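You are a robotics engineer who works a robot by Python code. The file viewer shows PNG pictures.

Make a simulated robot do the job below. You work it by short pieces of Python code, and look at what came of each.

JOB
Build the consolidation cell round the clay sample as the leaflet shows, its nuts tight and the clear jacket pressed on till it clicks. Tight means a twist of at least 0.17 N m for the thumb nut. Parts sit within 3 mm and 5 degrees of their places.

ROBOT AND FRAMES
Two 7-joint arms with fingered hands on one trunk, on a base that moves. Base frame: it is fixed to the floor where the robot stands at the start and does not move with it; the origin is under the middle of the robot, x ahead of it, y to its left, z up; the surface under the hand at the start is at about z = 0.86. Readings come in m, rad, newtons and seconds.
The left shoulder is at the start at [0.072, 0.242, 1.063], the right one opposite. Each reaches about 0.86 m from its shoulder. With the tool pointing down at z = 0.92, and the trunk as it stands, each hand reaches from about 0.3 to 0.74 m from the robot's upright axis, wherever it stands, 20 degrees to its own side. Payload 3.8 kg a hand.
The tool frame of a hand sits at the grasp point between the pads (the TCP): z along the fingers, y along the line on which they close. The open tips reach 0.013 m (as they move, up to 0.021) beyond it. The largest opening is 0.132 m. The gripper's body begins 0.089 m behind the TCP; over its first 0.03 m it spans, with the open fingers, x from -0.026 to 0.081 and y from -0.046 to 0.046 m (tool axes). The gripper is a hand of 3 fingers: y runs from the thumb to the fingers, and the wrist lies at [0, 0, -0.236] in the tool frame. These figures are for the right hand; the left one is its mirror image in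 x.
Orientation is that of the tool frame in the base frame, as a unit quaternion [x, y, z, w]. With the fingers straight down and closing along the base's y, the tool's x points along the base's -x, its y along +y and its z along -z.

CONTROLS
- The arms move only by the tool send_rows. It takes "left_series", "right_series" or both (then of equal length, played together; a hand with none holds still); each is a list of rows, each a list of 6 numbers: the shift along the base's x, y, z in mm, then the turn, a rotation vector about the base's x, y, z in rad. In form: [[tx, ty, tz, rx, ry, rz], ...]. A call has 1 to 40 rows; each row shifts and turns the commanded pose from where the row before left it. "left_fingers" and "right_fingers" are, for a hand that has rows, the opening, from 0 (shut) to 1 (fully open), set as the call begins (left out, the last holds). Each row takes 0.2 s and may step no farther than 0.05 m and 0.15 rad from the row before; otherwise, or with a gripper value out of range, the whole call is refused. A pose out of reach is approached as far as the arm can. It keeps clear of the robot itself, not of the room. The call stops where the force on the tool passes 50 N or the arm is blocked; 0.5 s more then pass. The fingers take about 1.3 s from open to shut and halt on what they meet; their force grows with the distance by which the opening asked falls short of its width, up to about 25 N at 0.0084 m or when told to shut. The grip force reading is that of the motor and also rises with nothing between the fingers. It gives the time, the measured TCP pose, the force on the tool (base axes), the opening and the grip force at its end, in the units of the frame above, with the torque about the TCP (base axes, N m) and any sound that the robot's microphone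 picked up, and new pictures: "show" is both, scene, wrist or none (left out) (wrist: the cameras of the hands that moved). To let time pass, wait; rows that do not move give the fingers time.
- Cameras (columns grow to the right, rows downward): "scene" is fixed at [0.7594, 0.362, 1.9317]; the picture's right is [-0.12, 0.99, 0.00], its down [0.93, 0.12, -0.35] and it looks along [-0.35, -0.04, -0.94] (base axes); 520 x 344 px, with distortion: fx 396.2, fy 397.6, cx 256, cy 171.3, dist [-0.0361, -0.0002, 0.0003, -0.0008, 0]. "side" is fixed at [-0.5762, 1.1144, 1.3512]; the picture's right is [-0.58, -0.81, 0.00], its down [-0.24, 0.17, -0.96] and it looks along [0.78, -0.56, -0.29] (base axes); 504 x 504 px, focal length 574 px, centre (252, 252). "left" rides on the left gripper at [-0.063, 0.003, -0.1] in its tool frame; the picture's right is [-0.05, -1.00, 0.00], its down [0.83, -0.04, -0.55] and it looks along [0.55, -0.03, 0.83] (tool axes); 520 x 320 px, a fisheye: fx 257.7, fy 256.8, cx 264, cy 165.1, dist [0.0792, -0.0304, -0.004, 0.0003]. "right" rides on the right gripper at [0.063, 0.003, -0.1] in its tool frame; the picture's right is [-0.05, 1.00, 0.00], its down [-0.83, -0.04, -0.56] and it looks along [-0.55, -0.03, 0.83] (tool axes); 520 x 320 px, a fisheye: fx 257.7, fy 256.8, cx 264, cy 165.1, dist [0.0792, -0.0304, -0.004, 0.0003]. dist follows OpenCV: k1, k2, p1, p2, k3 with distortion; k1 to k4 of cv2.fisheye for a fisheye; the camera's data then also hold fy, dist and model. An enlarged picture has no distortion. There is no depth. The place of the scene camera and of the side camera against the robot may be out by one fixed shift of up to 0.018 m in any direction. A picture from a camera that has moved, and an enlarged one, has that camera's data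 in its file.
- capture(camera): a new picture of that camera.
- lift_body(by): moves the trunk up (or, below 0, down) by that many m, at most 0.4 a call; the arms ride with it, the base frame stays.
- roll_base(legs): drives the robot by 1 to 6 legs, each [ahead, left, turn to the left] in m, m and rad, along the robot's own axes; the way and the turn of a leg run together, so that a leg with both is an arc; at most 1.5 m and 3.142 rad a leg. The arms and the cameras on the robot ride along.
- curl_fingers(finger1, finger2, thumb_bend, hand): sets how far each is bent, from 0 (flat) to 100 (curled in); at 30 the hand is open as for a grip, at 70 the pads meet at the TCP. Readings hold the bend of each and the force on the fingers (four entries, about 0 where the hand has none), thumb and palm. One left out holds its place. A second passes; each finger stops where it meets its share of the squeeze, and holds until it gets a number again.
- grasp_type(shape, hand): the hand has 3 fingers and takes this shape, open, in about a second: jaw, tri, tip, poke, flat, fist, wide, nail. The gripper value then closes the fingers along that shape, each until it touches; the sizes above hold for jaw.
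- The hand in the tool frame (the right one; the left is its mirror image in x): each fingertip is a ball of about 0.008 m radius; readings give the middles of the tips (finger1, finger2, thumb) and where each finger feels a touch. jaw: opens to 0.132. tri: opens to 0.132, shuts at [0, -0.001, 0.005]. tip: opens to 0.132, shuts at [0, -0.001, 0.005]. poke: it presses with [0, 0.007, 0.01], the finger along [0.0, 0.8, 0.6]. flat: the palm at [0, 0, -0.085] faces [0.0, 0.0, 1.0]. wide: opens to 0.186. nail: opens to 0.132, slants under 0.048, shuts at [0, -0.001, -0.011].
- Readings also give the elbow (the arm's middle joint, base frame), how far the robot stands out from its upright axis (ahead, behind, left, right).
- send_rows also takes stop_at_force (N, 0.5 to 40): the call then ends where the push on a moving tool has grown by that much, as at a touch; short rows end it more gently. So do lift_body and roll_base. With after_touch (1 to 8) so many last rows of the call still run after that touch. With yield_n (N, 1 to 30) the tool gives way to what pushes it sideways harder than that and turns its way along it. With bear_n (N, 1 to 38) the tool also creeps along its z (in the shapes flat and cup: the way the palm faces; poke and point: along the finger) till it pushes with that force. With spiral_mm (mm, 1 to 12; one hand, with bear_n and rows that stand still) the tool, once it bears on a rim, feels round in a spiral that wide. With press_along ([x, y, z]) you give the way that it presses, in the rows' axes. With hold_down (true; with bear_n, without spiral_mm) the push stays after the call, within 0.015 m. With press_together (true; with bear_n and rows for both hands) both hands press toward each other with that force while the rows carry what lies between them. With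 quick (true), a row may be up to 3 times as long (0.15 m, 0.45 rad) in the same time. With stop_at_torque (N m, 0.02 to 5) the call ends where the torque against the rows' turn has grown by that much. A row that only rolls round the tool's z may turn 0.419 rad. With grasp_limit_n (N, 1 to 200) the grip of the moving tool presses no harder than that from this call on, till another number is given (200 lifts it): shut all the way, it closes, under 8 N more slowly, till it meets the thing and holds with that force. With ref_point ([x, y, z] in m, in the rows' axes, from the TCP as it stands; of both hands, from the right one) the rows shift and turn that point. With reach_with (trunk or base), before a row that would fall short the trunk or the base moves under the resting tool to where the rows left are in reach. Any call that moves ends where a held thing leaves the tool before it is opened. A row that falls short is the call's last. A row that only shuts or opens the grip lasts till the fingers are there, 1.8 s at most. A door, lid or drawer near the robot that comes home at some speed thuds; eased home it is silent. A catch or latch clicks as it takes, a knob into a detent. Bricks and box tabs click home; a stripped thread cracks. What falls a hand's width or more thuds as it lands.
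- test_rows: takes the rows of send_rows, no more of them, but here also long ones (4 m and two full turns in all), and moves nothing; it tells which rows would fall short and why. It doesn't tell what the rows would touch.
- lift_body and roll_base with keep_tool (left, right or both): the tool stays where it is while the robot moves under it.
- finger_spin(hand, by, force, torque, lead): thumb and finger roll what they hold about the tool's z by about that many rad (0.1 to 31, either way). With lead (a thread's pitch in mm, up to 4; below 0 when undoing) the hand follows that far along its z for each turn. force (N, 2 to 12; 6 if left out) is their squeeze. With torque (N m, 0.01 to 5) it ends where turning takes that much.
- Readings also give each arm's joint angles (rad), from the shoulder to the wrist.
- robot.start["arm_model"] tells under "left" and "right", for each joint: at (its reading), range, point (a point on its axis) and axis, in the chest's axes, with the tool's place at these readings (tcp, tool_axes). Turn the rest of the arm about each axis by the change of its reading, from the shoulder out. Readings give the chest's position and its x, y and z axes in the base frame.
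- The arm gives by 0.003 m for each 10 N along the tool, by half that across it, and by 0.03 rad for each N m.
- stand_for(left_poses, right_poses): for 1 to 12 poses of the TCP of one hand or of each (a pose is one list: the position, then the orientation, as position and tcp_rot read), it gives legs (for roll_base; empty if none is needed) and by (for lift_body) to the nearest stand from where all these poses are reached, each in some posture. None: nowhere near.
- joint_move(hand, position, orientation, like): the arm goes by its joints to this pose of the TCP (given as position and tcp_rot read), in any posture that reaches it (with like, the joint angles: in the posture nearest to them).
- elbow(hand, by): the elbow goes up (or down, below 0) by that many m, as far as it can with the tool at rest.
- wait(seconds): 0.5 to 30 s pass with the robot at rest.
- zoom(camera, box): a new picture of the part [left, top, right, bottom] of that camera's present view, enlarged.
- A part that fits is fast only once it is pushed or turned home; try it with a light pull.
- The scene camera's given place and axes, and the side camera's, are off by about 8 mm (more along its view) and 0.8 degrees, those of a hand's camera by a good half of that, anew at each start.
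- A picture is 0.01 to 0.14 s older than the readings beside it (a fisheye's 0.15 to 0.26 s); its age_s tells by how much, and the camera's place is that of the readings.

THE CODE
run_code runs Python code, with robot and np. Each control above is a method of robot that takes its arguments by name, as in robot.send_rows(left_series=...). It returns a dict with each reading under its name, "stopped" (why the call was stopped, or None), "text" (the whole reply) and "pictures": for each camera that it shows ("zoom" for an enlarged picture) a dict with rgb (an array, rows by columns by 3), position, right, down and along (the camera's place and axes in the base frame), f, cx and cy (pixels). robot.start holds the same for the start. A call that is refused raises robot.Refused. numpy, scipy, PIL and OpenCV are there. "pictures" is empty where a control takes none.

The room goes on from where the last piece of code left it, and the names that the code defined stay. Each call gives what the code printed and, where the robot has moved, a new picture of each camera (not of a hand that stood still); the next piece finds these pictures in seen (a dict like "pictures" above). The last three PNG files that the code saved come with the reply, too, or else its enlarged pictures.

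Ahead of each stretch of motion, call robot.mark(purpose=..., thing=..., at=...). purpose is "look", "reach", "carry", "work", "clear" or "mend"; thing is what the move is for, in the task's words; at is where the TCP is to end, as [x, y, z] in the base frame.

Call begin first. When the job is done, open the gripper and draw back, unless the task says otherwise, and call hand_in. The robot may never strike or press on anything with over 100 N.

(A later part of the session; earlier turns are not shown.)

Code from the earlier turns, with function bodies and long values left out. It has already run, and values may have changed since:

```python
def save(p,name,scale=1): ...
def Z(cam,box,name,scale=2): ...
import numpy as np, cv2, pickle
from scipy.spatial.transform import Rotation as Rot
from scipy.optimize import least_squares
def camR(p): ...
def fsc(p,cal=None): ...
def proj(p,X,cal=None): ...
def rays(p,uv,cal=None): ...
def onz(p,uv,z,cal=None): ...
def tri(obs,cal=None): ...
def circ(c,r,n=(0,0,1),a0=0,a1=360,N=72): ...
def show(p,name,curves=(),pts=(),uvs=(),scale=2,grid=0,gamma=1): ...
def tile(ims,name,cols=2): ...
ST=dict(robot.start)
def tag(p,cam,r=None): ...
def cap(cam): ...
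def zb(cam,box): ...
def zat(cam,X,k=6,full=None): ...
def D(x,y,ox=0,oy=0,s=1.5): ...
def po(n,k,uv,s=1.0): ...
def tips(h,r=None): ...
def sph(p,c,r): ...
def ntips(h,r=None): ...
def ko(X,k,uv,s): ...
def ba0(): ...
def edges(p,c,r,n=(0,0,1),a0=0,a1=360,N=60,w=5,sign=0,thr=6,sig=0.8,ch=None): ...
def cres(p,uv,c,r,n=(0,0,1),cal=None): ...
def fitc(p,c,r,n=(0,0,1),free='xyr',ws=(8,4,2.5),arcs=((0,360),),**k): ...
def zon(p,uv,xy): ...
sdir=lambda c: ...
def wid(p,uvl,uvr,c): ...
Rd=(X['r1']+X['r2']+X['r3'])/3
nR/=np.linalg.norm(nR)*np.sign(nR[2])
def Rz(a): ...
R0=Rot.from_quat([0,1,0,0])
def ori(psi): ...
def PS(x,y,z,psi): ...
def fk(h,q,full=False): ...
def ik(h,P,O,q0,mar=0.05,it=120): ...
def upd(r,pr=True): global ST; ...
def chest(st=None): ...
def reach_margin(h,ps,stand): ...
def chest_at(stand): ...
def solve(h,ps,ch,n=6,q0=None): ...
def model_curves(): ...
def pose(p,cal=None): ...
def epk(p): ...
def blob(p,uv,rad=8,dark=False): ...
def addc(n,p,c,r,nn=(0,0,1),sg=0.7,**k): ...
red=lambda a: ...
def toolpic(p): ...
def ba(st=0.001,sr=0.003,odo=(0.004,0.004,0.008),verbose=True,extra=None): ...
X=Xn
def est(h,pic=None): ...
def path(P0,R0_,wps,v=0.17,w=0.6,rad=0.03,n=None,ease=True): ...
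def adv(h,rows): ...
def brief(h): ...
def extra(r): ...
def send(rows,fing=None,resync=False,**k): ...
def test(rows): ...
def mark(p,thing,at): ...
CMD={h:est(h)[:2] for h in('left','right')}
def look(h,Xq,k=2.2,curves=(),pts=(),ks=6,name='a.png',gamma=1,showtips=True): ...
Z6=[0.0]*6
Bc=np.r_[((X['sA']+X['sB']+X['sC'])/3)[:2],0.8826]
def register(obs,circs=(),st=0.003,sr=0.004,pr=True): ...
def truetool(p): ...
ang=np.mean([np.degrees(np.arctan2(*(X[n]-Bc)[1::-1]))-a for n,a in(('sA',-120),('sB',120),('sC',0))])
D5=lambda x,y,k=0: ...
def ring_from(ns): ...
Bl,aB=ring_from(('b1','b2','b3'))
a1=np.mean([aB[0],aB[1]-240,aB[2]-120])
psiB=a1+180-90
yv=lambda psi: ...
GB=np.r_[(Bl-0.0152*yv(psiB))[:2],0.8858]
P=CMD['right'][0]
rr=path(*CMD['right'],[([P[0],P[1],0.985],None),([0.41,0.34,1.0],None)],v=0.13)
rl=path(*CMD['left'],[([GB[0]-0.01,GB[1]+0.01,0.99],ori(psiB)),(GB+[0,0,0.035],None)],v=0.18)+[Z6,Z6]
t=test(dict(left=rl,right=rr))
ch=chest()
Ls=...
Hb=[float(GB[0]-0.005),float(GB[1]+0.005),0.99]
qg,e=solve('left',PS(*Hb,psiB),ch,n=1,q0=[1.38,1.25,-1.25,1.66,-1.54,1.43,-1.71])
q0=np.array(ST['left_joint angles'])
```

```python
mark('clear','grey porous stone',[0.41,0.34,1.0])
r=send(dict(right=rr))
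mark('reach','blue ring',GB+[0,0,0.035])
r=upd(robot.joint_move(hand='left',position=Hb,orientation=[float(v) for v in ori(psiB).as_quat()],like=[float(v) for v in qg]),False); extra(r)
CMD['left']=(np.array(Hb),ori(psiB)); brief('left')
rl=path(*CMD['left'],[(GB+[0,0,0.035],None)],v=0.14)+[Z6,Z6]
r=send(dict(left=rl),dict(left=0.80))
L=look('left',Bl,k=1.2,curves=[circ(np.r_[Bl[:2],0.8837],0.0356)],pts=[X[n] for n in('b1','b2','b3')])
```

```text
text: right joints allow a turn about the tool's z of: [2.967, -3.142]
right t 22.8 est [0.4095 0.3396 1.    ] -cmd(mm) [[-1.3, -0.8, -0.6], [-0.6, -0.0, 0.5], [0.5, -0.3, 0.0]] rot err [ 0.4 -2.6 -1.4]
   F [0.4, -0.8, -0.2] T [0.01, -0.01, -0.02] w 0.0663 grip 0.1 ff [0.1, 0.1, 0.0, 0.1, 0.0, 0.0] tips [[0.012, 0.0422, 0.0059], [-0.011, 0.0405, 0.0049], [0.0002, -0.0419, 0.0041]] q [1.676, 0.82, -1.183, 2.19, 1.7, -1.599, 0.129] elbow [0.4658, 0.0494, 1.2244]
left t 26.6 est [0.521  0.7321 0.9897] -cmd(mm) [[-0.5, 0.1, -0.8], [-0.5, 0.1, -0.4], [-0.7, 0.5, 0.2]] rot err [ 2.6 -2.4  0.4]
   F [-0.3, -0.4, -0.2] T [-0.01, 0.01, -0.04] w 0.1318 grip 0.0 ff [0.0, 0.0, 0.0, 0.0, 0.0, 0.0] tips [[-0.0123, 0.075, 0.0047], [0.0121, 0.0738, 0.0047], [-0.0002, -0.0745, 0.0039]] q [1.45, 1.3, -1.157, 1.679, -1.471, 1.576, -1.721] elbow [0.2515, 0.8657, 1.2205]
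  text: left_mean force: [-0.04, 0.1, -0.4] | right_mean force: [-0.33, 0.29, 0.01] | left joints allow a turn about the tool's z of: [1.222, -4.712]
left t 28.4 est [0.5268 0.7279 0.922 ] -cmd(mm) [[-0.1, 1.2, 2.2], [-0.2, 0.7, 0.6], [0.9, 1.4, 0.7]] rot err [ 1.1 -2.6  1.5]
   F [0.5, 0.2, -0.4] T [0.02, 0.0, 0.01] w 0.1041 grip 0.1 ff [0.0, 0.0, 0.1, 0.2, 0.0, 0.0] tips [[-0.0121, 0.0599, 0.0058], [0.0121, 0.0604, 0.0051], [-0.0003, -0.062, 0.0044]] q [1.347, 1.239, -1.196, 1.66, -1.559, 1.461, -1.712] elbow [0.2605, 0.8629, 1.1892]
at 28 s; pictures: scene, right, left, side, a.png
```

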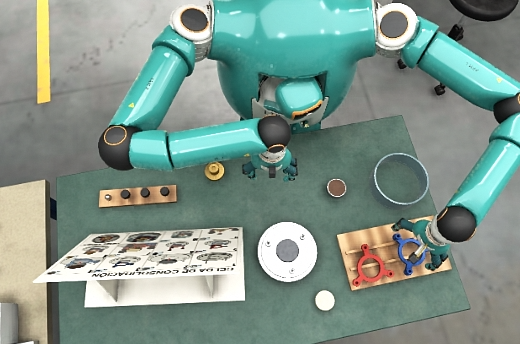

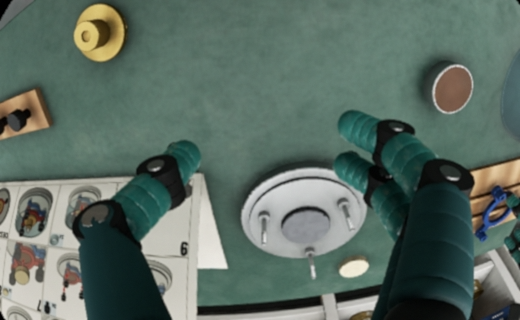

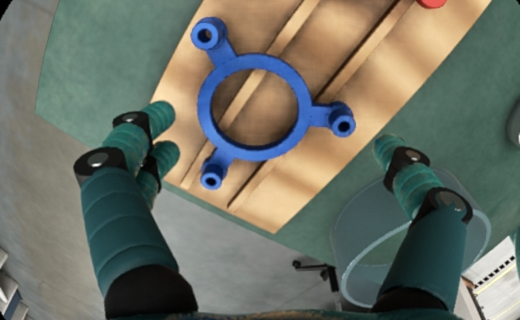

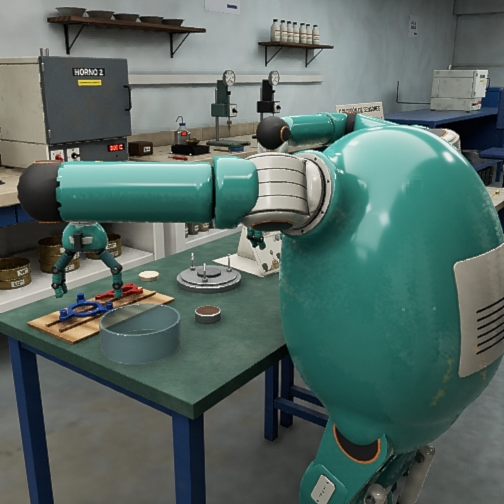

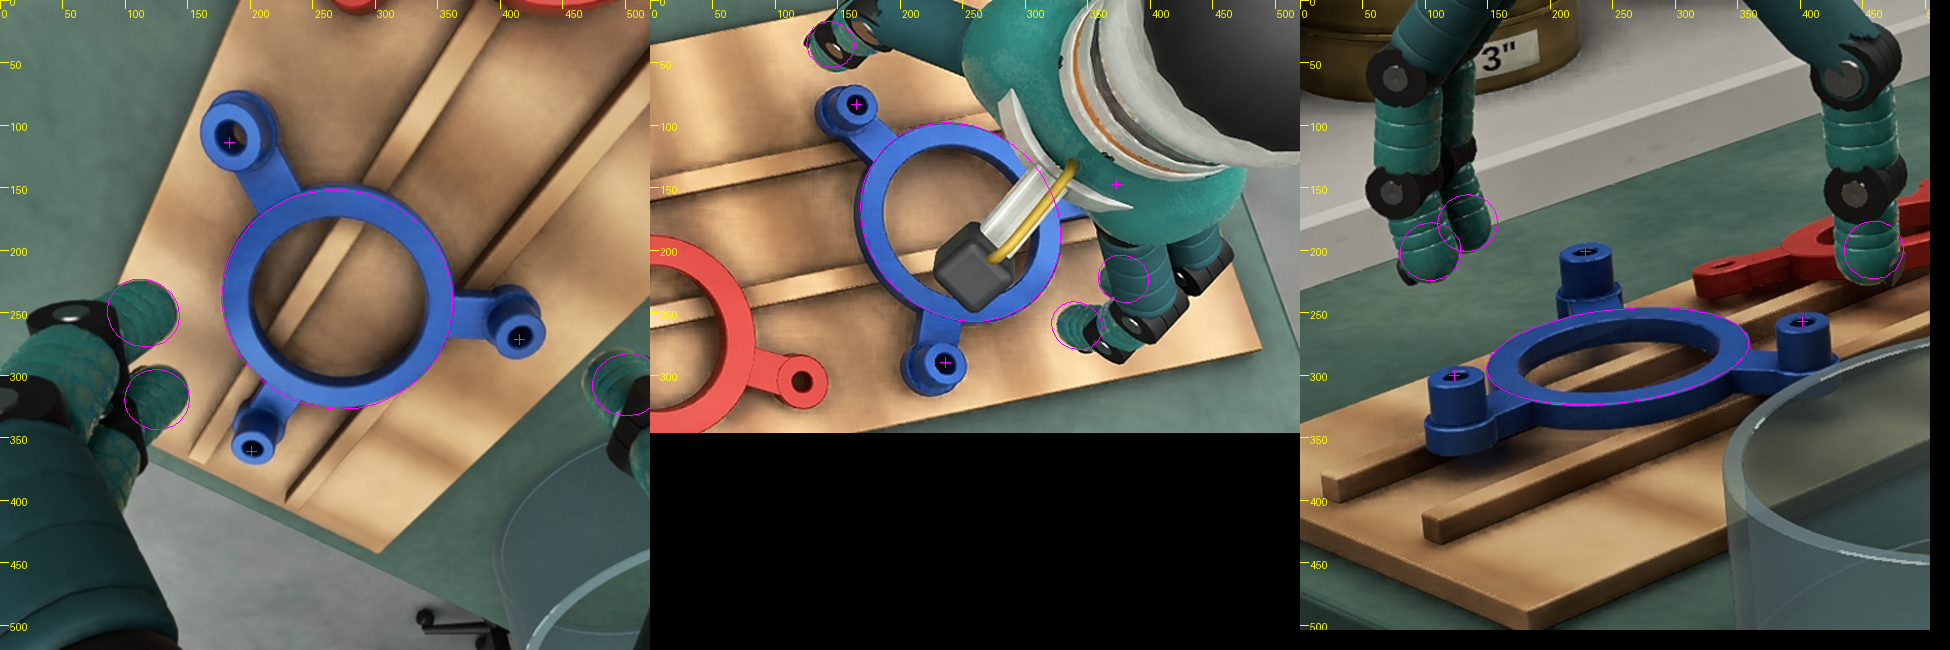

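```python
H=L['left']
obs=[]
for n in('b1','b2','b3'):
    p=zat('left',X[n],6); c,rr_,uv,e=fitc(p,X[n],0.0074,ws=(20,8,4),free='xy',sign=-1,ch=lambda a:a[...,2]); obs.append((p,X[n],proj(p,c)[0],3)); print(n,c-X[n],len(uv),e)
register(obs); Pt,Rt=truetool(H); print('tool',Pt,(Pt-CMD['left'][0])*1000,(Rt*CMD['left'][1].inv()).as_rotvec()*1000)
mark('reach','blue ring',GB)
CMD['left']=(CMD['left'][0]+[0,0.0005,0.0007],CMD['left'][1])
r=send(dict(left=path(*CMD['left'],[(GB,None)],v=0.07)+[Z6]))
L=look('left',Bl-[0,0,0.01],k=1.1,curves=[circ(np.r_[Bl[:2],0.8837],0.0356)],pts=[X[n] for n in('b1','b2','b3')])
```

```text
b1 [ 0.0008 -0.0006  0.    ] 41 0.869106247881773
b2 [ 0.0007 -0.0017  0.    ] 31 0.6099990811978674
b3 [ 0.0002 -0.0007  0.    ] 22 0.705957994647626
registered [-0.2  0.3  1.1  1.6  0.4 -1.4] res [ 0.  -0.3 -0.6  0.3  0.4  0.1] rms 0.32
tool [0.5273 0.7287 0.9227] [0.711  1.9025 1.9346] [ 3.3185 -0.2459 -0.1268]
  text: left joints allow a turn about the tool's z of: [1.222, -4.712]
left t 29.8 est [0.5267 0.727  0.8857] -cmd(mm) [[0.1, 0.2, -0.6], [0.6, -0.0, -0.1], [-0.3, 0.5, 0.4]] rot err [ 1.3 -1.9  2. ]
   F [-0.2, 0.2, 0.5] T [0.02, 0.02, 0.03] w 0.1051 grip 0.1 ff [0.1, 0.0, 0.0, 0.0, 0.1, 0.1] tips [[-0.0121, 0.0599, 0.0058], [0.0121, 0.0604, 0.0051], [-0.0003, -0.062, 0.0044]] q [1.293, 1.208, -1.216, 1.642, -1.606, 1.398, -1.71] elbow [0.2656, 0.8602, 1.1757]
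at 30 s; pictures: scene, left, side, a.png
```

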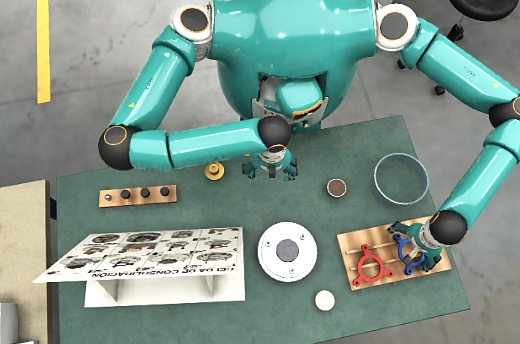

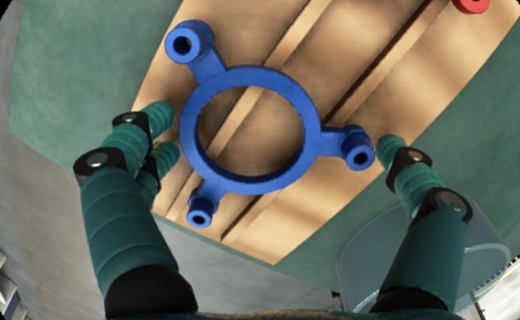

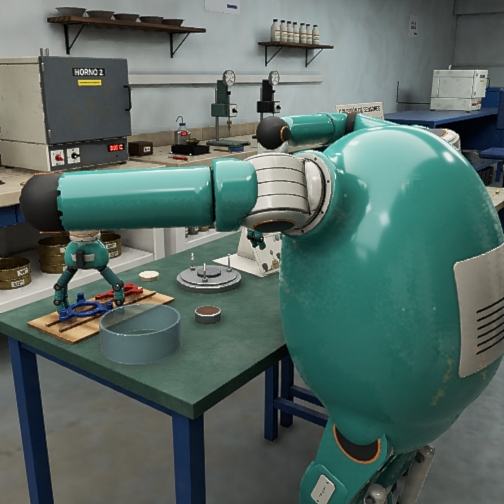

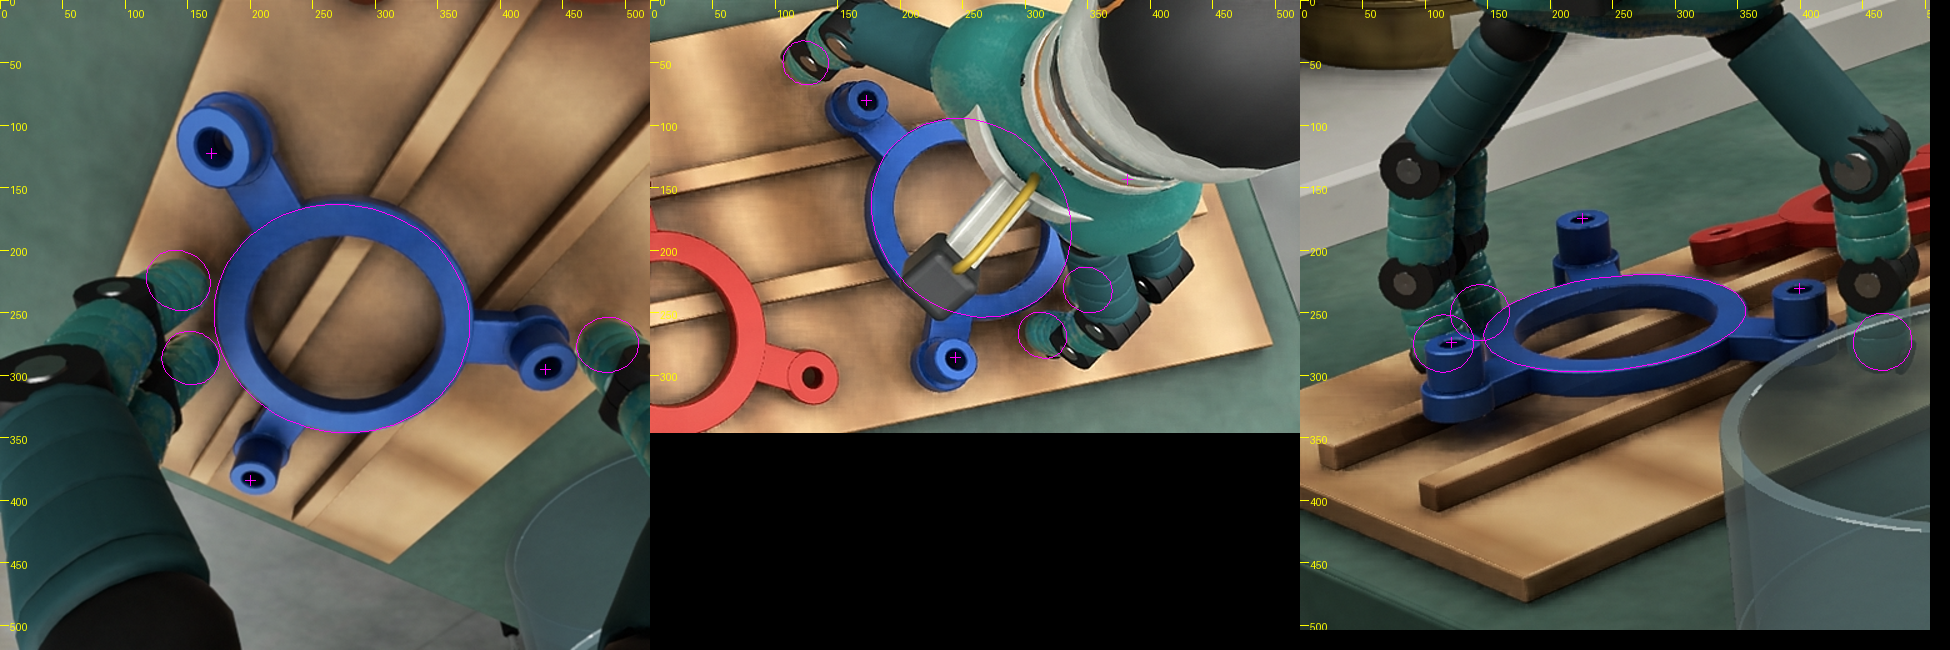

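```python
mark('reach','blue ring',GB)
r=send(dict(left=[Z6,Z6]),dict(left=0.0),grasp_limit_n=14)
L=look('left',Bl-[0,0,0.01],k=1.1,curves=[circ(np.r_[Bl[:2],0.8837],0.0356)],pts=[X[n] for n in('b1','b2','b3')],showtips=False)
```

```text
text: left_mean force: [0.24, 0.19, 0.07] | left_touch: [[-0.0128, 0.0343, 0.0059], [0.0138, 0.0371, 0.0104], [-0.0019, -0.0344, 0.0057]] | right_mean force: [-0.25, -0.04, 0.03] | left joints allow a turn about the tool's z of: [1.222, -4.712]
left t 31.3 est [0.527  0.7272 0.8859] -cmd(mm) [[0.5, 0.3, -0.4], [0.7, 0.1, -0.0], [0.1, 0.6, 0.7]] rot err [ 1.4 -2.3  1.8]
   F [0.6, 0.9, 0.1] T [0.04, 0.01, -0.01] w 0.0768 grip 13.4 ff [1.4, 0.9, 0.0, 0.0, 1.6, 0.0] tips [[-0.0116, 0.0408, 0.006], [0.0122, 0.0423, 0.0063], [0.0, -0.0421, 0.0049]] q [1.293, 1.208, -1.216, 1.642, -1.607, 1.398, -1.712] elbow [0.2656, 0.8602, 1.1757]
at 31 s; pictures: scene, left, side, a.png
```

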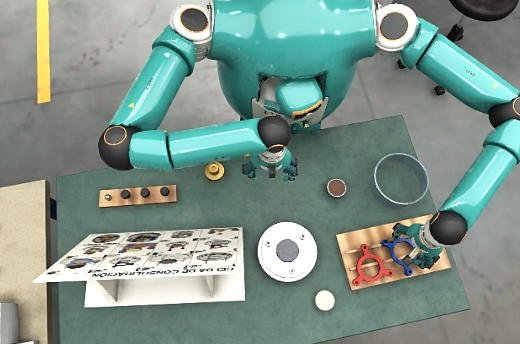

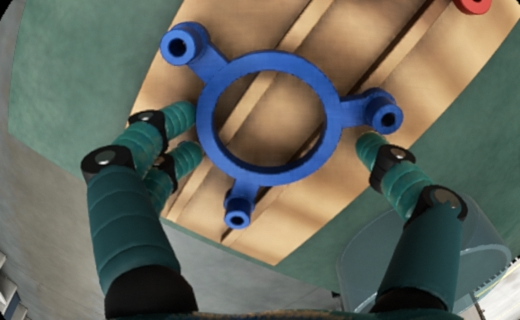

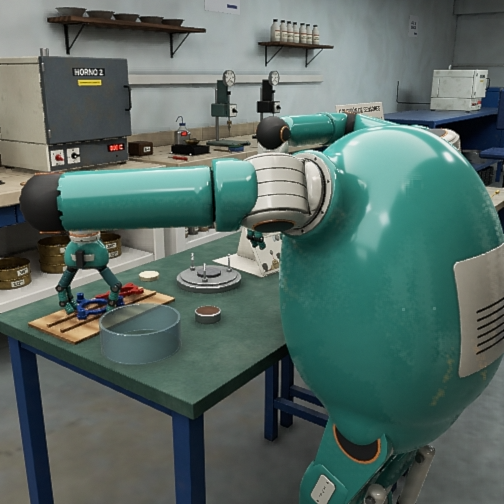

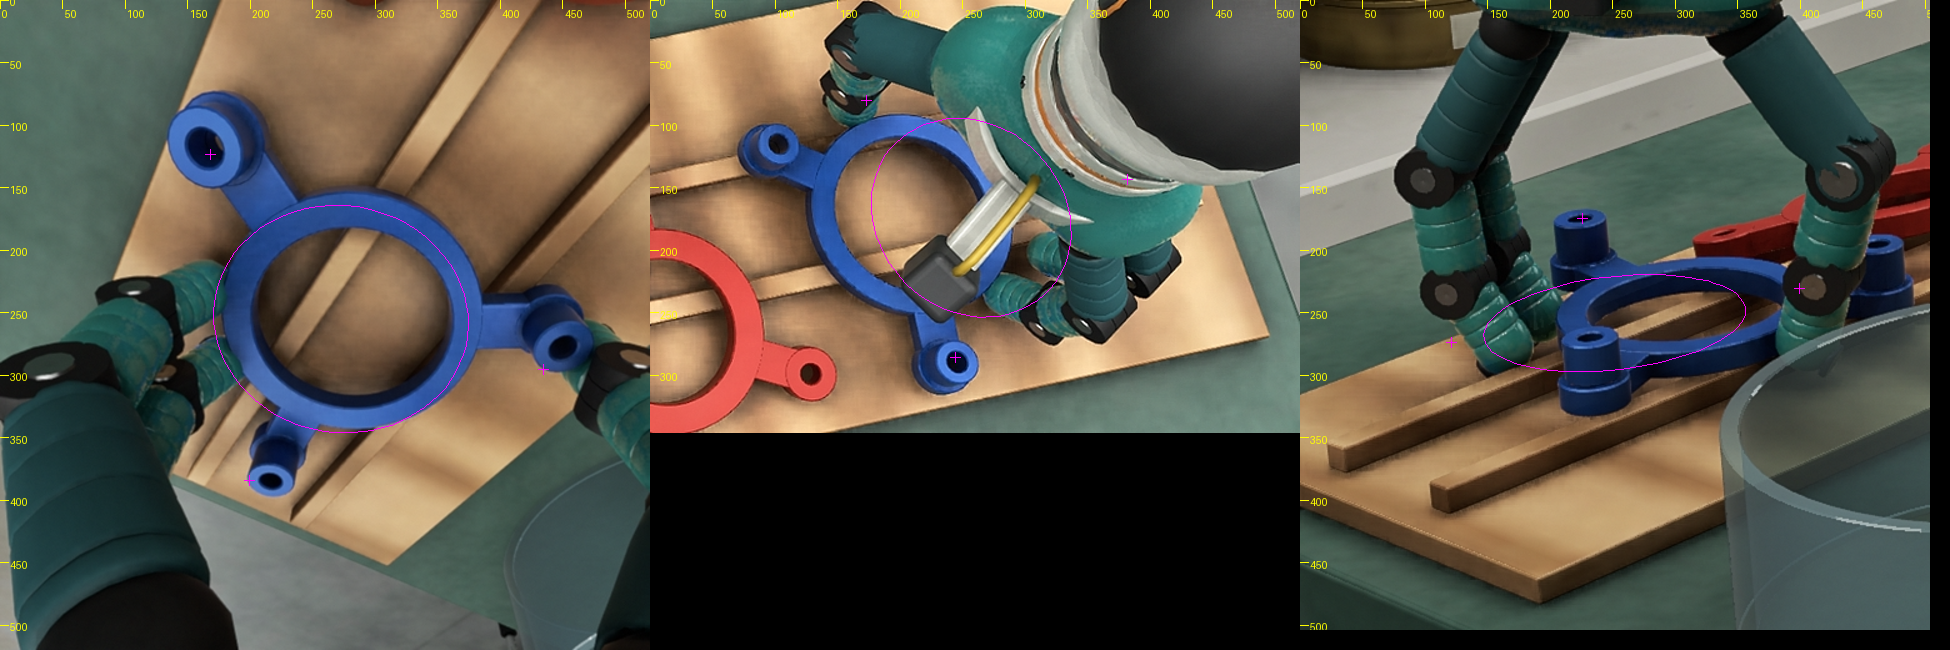

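```python
r=upd(robot.wait(seconds=0.5),False); extra(r); brief('left')
L=look('left',GB-[0,0,0.005],k=1.1,showtips=False)
```

```text
text: left_mean force: [1.56, 1.01, 2.42] | left_touch: [[-0.0123, 0.0359, 0.0049], [0.012, 0.0298, 0.0111], [-0.0021, -0.0329, 0.0053]] | right_mean force: [0.15, 0.07, 0.02]
left t 32.0 est [0.527  0.7268 0.8861] -cmd(mm) [[0.6, -0.8, 0.0], [1.0, 0.1, 0.9], [-0.2, 0.5, -0.0]] rot err [ 2.5 -1.8  0.9]
   F [1.4, 0.7, 2.2] T [0.08, -0.02, -0.05] w 0.0584 grip 13.6 ff [10.4, 4.1, 0.0, 0.0, 12.6, 0.1] tips [[-0.0121, 0.0405, 0.0051], [0.0117, 0.0333, 0.0049], [0.0006, -0.0376, 0.0038]] q [1.295, 1.208, -1.216, 1.642, -1.607, 1.4, -1.712] elbow [0.2656, 0.8602, 1.1757]
at 32 s; pictures: scene, left, side, a.png
```

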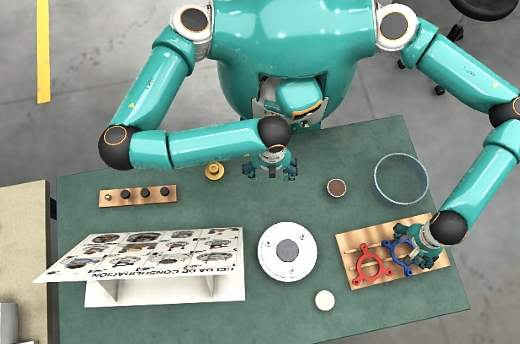

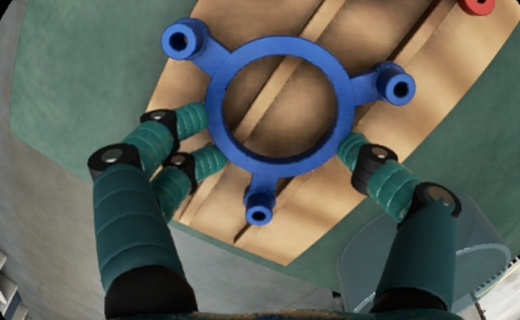

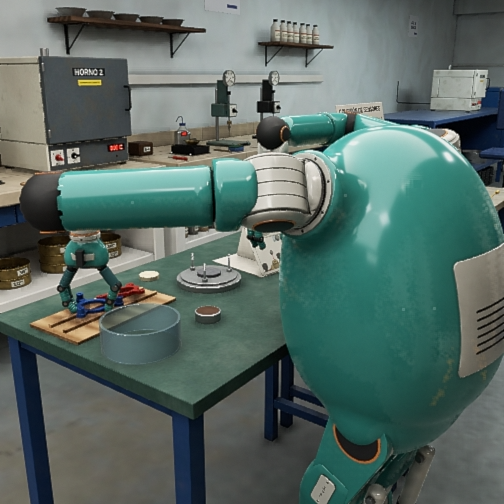

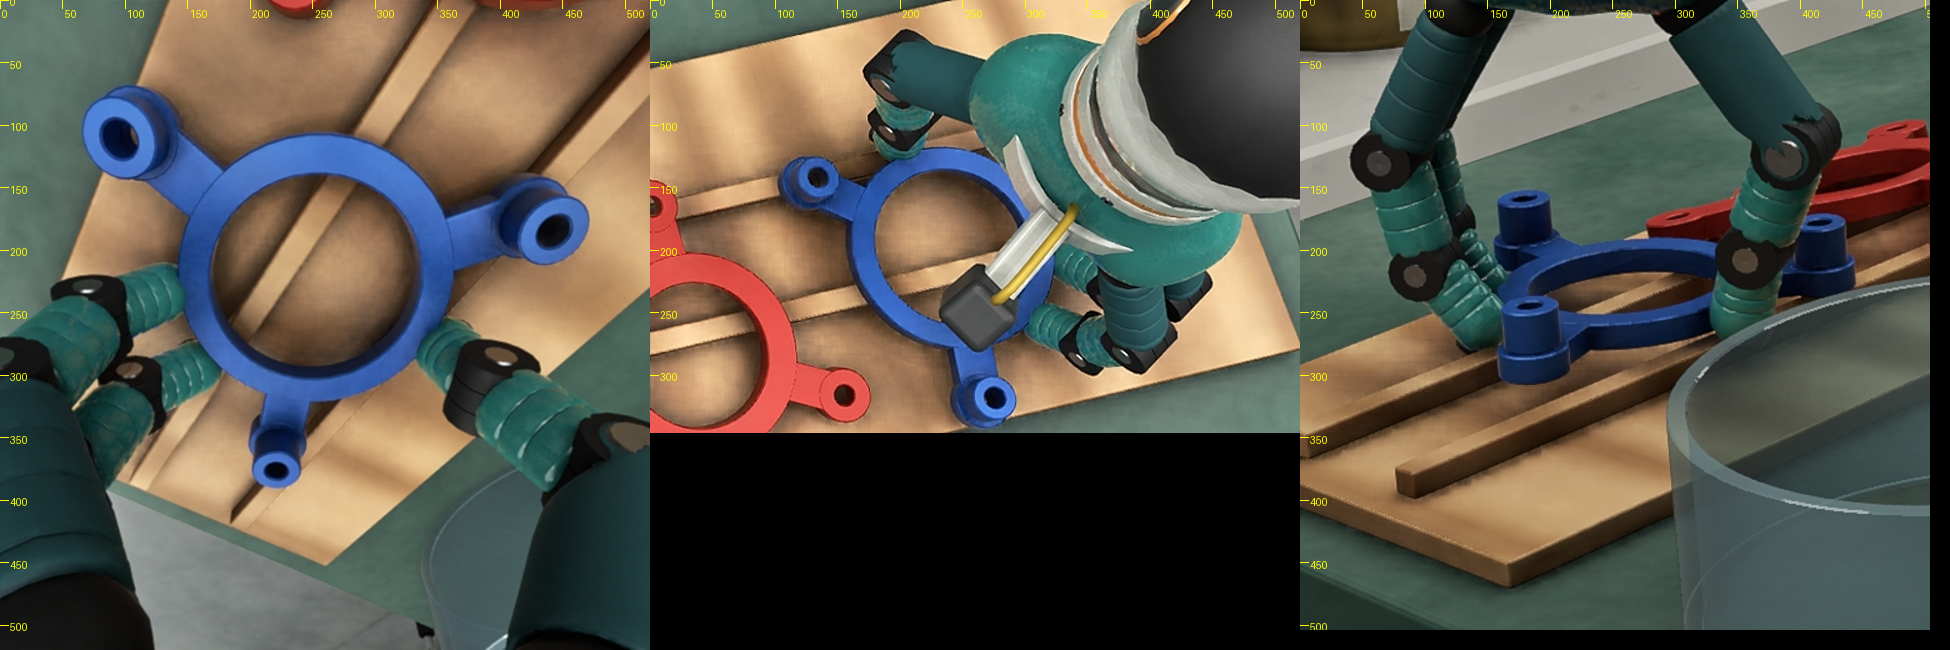

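```python
H=L['left']; sc_=L['scene']; sd_=L['side']
nb={}
nb['b1']=tri([(sc_,D5(818,177,1)),(sd_,D5(1823,222,2))]); nb['b3']=tri([(sc_,D5(995,398,1)),(sd_,D5(1524,199,2))])
print(nb, onz(sd_,D5(1531,305,2),0.8958))
obs=[(H,nb['b1'][0],D5(552,231),1.5),(H,nb['b3'][0],D5(118,138),1.5)]
register(obs,st=0.001,sr=0.002); Pt,Rt=truetool(H); print('tool',Pt,(Pt-CMD['left'][0])*1000)
b2=onz(H,D5(276,470),0.8958)[0]; print(b2)
PB=np.array([nb['b1'][0],b2,nb['b3'][0]]); cB=PB.mean(0); print(cB,np.degrees(np.arctan2(*(PB-cB).T[1::-1])),np.linalg.norm(PB-cB,axis=1))
print('in tool',Rt.inv().apply(cB-[0,0,0.016]-Pt))
U=np.array([np.cos(np.radians(18)),np.sin(np.radians(18)),0]); V=np.array([-U[1],U[0],0])
for nm,uvs in[('rail1',[(650,219),(778,193),(850,157)]),('rail2',[(700,318),(820,299),(900,280)])]:
    print(nm,[((onz(sc_,D5(*u,1),0.8757)[0]-cB)@np.c_[U,V]).round(4) for u in uvs])
print('rail ends',[(onz(sd_,D5(*u,2),0.8757)[0]).round(4) for u in[(1406,469)]])
print('tips',[((t-cB)@np.c_[U,V]).round(4) for t in tips('left')],tips('left')[:,2])
p=zb('scene',[325,200,465,300]); im=show(p,'b.png',grid=50,scale=2.2,curves=[circ(Rd,0.0356,nR)])
```

```text
{'b1': (array([0.5227, 0.6659, 0.8965]), [0.67, 0.67]), 'b3': (array([0.5929, 0.7285, 0.8954]), [0.25, 0.25])} [[0.5116 0.7553 0.8958]]
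registered [ 0.7  0.5  1.6  0.3 -0.2  0.6] res [ 0.6 -0.4 -0.9  0.6] rms 0.7
tool [0.527  0.7279 0.8874] [0.4673 1.0586 1.5556]
[0.5012 0.76   0.8958]
[0.5389 0.7181 0.8959] [-107.3017  132.033    10.8698] [0.0547 0.0564 0.055 ]
in tool [-0.0154  0.0004  0.0074]
rail1 [array([-0.0306, -0.1015]), array([-0.0308, -0.053 ]), array([-0.0385, -0.0232])]
rail2 [array([ 0.007 , -0.0939]), array([ 0.0088, -0.0495]), array([ 0.0077, -0.0192])]
rail ends [array([0.4697, 0.8056, 0.8757])]
tips [array([0.0322, 0.0217]), array([0.0138, 0.0384]), array([-0.0412, -0.0078])] [0.8808 0.881  0.8819]
at 32 s; pictures: b.png
```

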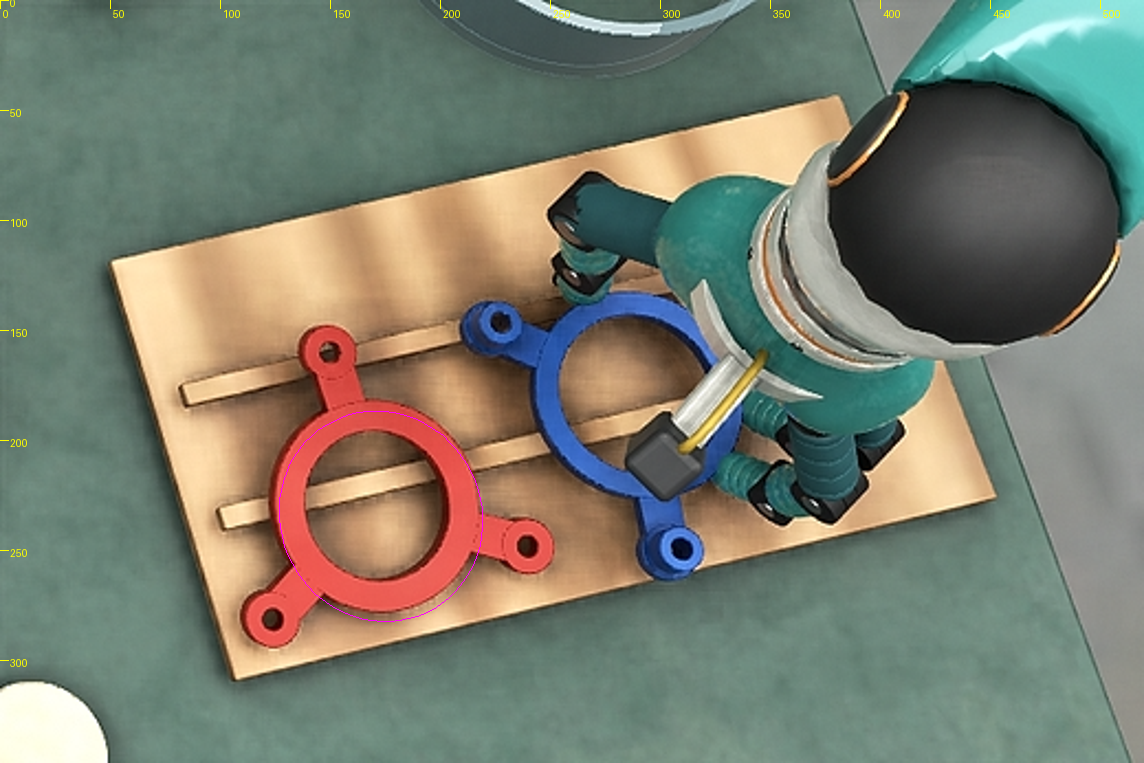

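```python
mark('carry','blue ring',CMD['left'][0]+[0,0,0.012])
r=send(dict(left=[[0,0,2,0,0,0],[0,0,4,0,0,0],[0,0,4,0,0,0],[0,0,2,0,0,0],Z6,Z6,Z6]))
L2=look('left',GB+[0,0,0.007],k=1.1,showtips=False)
```

```text
text: left_mean force: [0.18, -0.15, -0.8] | left_touch: [[-0.0119, 0.036, 0.0048], [0.0075, 0.0268, 0.0049], [-0.0019, -0.0319, 0.0046]] | right_mean force: [0.2, -0.01, -0.35] | left joints allow a turn about the tool's z of: [1.222, -4.712]
left t 33.4 est [0.5258 0.7267 0.898 ] -cmd(mm) [[-0.7, -0.4, -0.6], [-1.0, 0.6, -0.1], [-0.6, -0.6, 1.4]] rot err [ 1.  -1.2  2.9]
   F [0.9, 0.7, -1.9] T [0.03, 0.02, 0.04] w 0.0577 grip 14.1 ff [10.4, 2.4, 0.0, 0.0, 12.7, 0.0] tips [[-0.0121, 0.0405, 0.0051], [0.0112, 0.032, 0.0051], [0.0006, -0.0376, 0.0038]] q [1.309, 1.222, -1.208, 1.655, -1.592, 1.421, -1.709] elbow [0.2616, 0.8615, 1.1777]
at 33 s; pictures: scene, left, side, a.png
```

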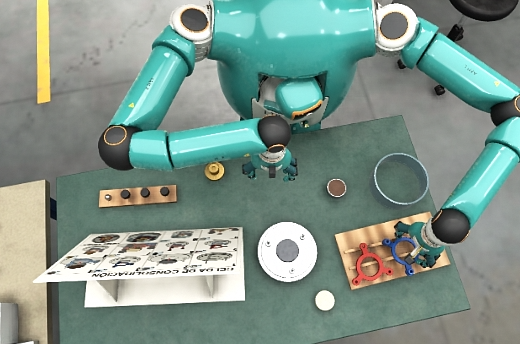

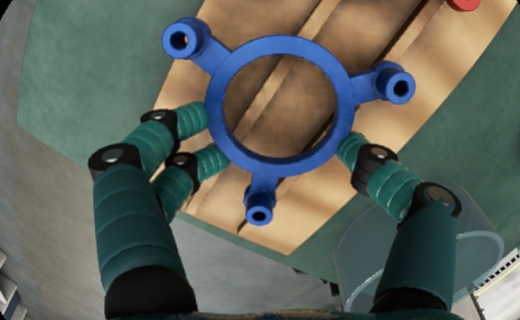

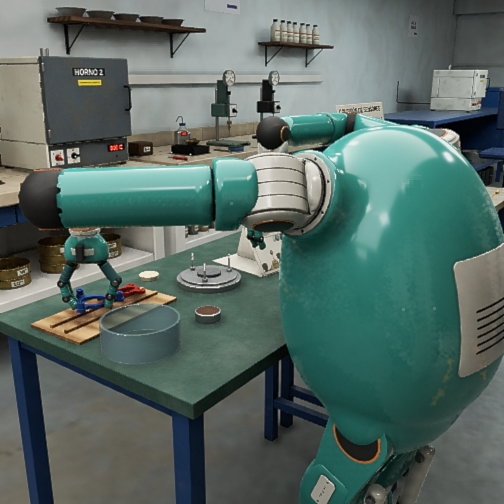

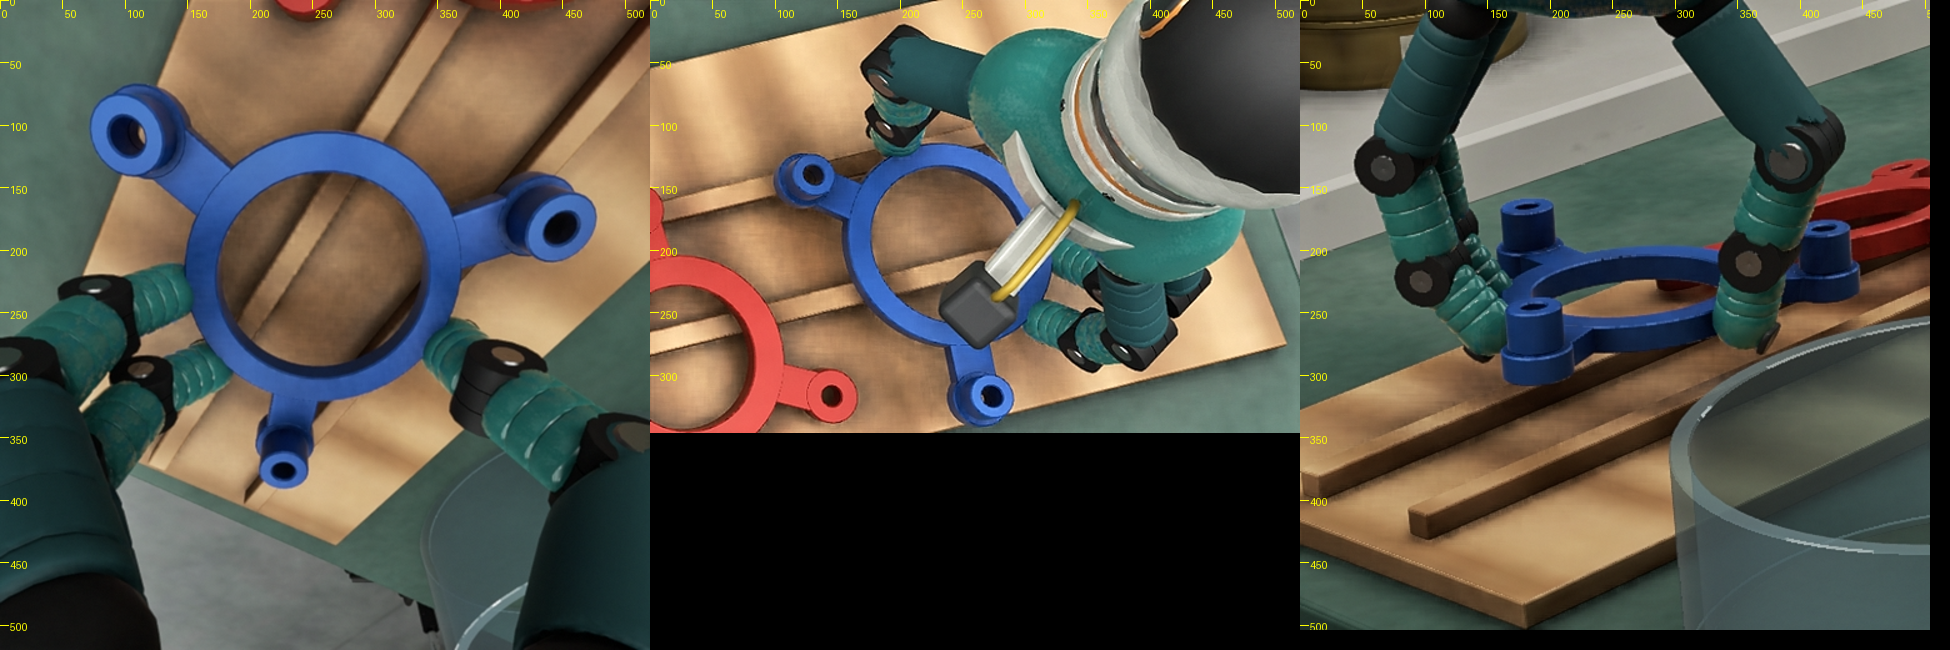

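```python
src7=r'''
def fitrigid(pics,model,P,R,ws=(8,4,2.5),prior=(0.01,0.1),pr=True,thr=5):
    """model: list of (centre,r,kwargs) in the object frame; pics: pictures. Returns P,R,edge points"""
    P=np.array(P,float); P_0,R_0=P.copy(),R
    for w in ws:
        E=[]
        for p in pics:
            sc=p['f']/np.linalg.norm(pose(p)[0]-P)/1000  # px per mm
            for c,r,k in model:
                k=dict(k); k.setdefault('thr',thr)
                uv=edges(p,P+R.apply(c),r,R.apply([0,0,1]),N=int(np.clip(r*2500,24,72)),w=max(2.0,w*max(1,sc/4)),**k)
                if len(uv)>4: E.append((p,uv,c,r,max(1,sc/4)))
        def res(x):
            Pp=P+x[:3]; Rp=Rot.from_rotvec(x[3:])*R; n=Rp.apply([0,0,1])
            return np.concatenate([cres(p,uv,Pp+Rp.apply(c),r,n)/s for p,uv,c,r,s in E]+[(Pp-P_0)/prior[0],(Rp*R_0.inv()).as_rotvec()/prior[1]])
        s=least_squares(res,np.zeros(6),x_scale=[1e-3]*3+[1e-2]*3,loss='cauchy',f_scale=max(0.6,w/4)); P=P+s.x[:3]; R=Rot.from_rotvec(s.x[3:])*R
    g=np.abs(s.fun)<1.5
    if pr: print('fit',P,'euler zyx',R.as_euler('ZYX',degrees=True).round(2),'inl',g.sum(),'/',len(g),'rms',np.sqrt(np.mean(s.fun[g]**2)).round(2))
    return P,R,E
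def mcurves(model,P,R): return [circ(P+R.apply(c),r,R.apply([0,0,1])) for c,r,k in model]
ARM=[0.054*np.array([np.cos(a),np.sin(a),0]) for a in np.radians([0,120,240])]
'''
open('lib.py','a').write(src7); exec(src7)
MB=[(np.array([0,0,0.008]),0.0356,{}),(np.array([0,0,0.008]),0.0280,{})]+[(a+[0,0,0.020],0.0074,{}) for a in ARM]+[(a+[0,0,0.020],0.0039,dict(sign=1)) for a in ARM]
P0_=np.array([0.5385,0.7172,0.8877]); R0_=Rz(11.5)
H=L2['left']
Hs=[zat('left',P0_+R0_.apply(a+[0,0,0.02]),6) for a in ARM]
Pb,Rb,E=fitrigid([H],MB,P0_,R0_,ws=(6,4,2.5))
Pb,Rb,E=fitrigid([H]+Hs,MB,Pb,Rb,ws=(3,2))
Pf,Rf,E2=fitrigid([L2['scene'],L2['side']],MB,Pb,Rb,ws=(4,2.5,2))
tile([show(p,None,curves=mcurves(MB,Pb,Rb),scale=1.2) for p in[H]+Hs]+[show(L2[c],None,curves=mcurves(MB,Pf,Rf),scale=1.2) for c in('scene','side')],'a.png',3)
Pt,Rt=truetool(H); inB=(Rt.inv().apply(Pb-Pt),Rt.inv()*Rb); print(inB[0],(R0*inB[1]).as_euler('ZYX',degrees=True))
```

```text
fit [0.5378 0.7158 0.8892] euler zyx [11.6   2.21  2.17] inl 254 / 281 rms 0.64
fit [0.5379 0.7158 0.8893] euler zyx [11.54  1.99  2.33] inl 386 / 404 rms 0.63
fit [0.5385 0.7168 0.8904] euler zyx [11.69  2.2   2.01] inl 312 / 323 rms 0.68
[-0.0159 -0.0001  0.01  ] [52.368   1.9872  2.288 ]
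at 33 s; pictures: a.png
```

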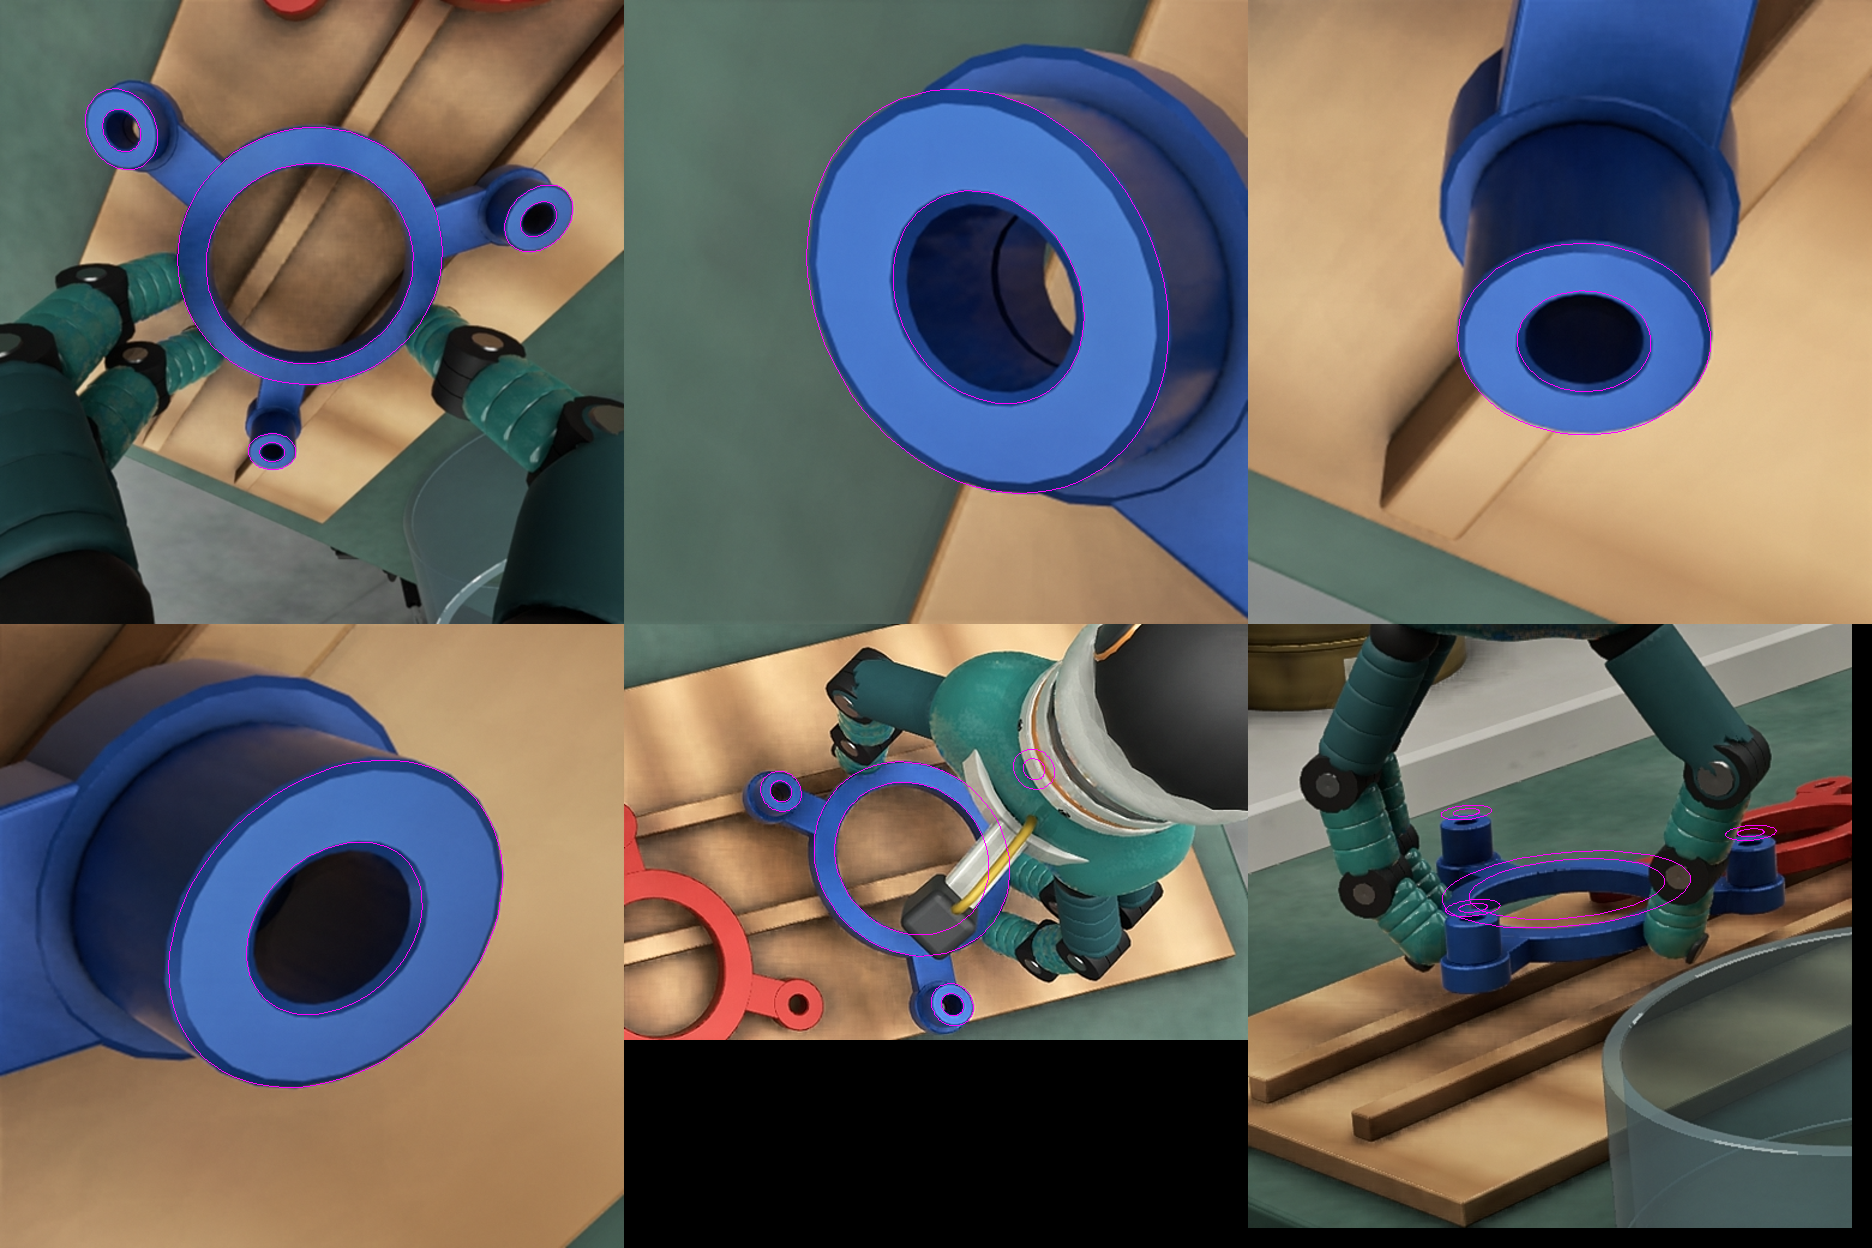

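```python
def tool_for(Po,Ro,inh):
    Rt=Ro*inh[1].inv(); return np.array(Po)-Rt.apply(inh[0]),Rt
G,GR=tool_for(np.r_[Bc[:2],0.9336],Rz(ang),inB); print(G,(GR*R0.inv()).as_euler('ZYX',degrees=True))
P=CMD['left'][0]
rl=path(*CMD['left'],[([P[0],P[1]-0.005,0.975],None),([G[0],G[1],0.975],GR),(G,None)],v=0.13,rad=0.022)+[Z6,Z6]
t=test(dict(left=rl))
if 'every row' in t['text']:
    mark('carry','blue ring',G)
    r=send(dict(left=rl))
    L=look('left',np.r_[Bc[:2],0.93],k=1.0,showtips=False,ks=6)
```

```text
[0.5591 0.4178 0.9427] [-34.3424  -3.0251   0.1758]
test: every row is in reach
left fingertips at the last pose, as now bent (base frame): [[0.593, 0.444, 0.938], [0.568, 0.45, 0.937], [0.538, 0.386, 0.938]]
  text: left_mean force: [0.4, -0.09, -0.94] | left_touch: [[-0.0124, 0.036, 0.0047], [0.0076, 0.0268, 0.0059], [-0.0028, -0.032, 0.003]] | right_mean force: [0.35, 0.23, 0.28] | left joints allow a turn about the tool's z of: [1.92, -4.014]
left t 37.5 est [0.5602 0.4185 0.9411] -cmd(mm) [[0.9, 0.2, -1.4], [1.4, 0.8, -1.6], [0.9, 1.2, -2.0]] rot err [0.2 2.8 0.8]
   F [-0.5, -0.2, -0.9] T [0.02, -0.01, 0.02] w 0.0577 grip 14.2 ff [10.4, 2.5, 0.0, 0.0, 12.6, 0.1] tips [[-0.0121, 0.0405, 0.0051], [0.0112, 0.032, 0.0051], [0.0006, -0.0376, 0.0038]] q [1.627, 0.567, -1.271, 1.517, -1.625, 1.513, -1.033] elbow [0.3958, 0.6794, 1.1858]
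at 38 s; pictures: scene, left, side, a.png
```

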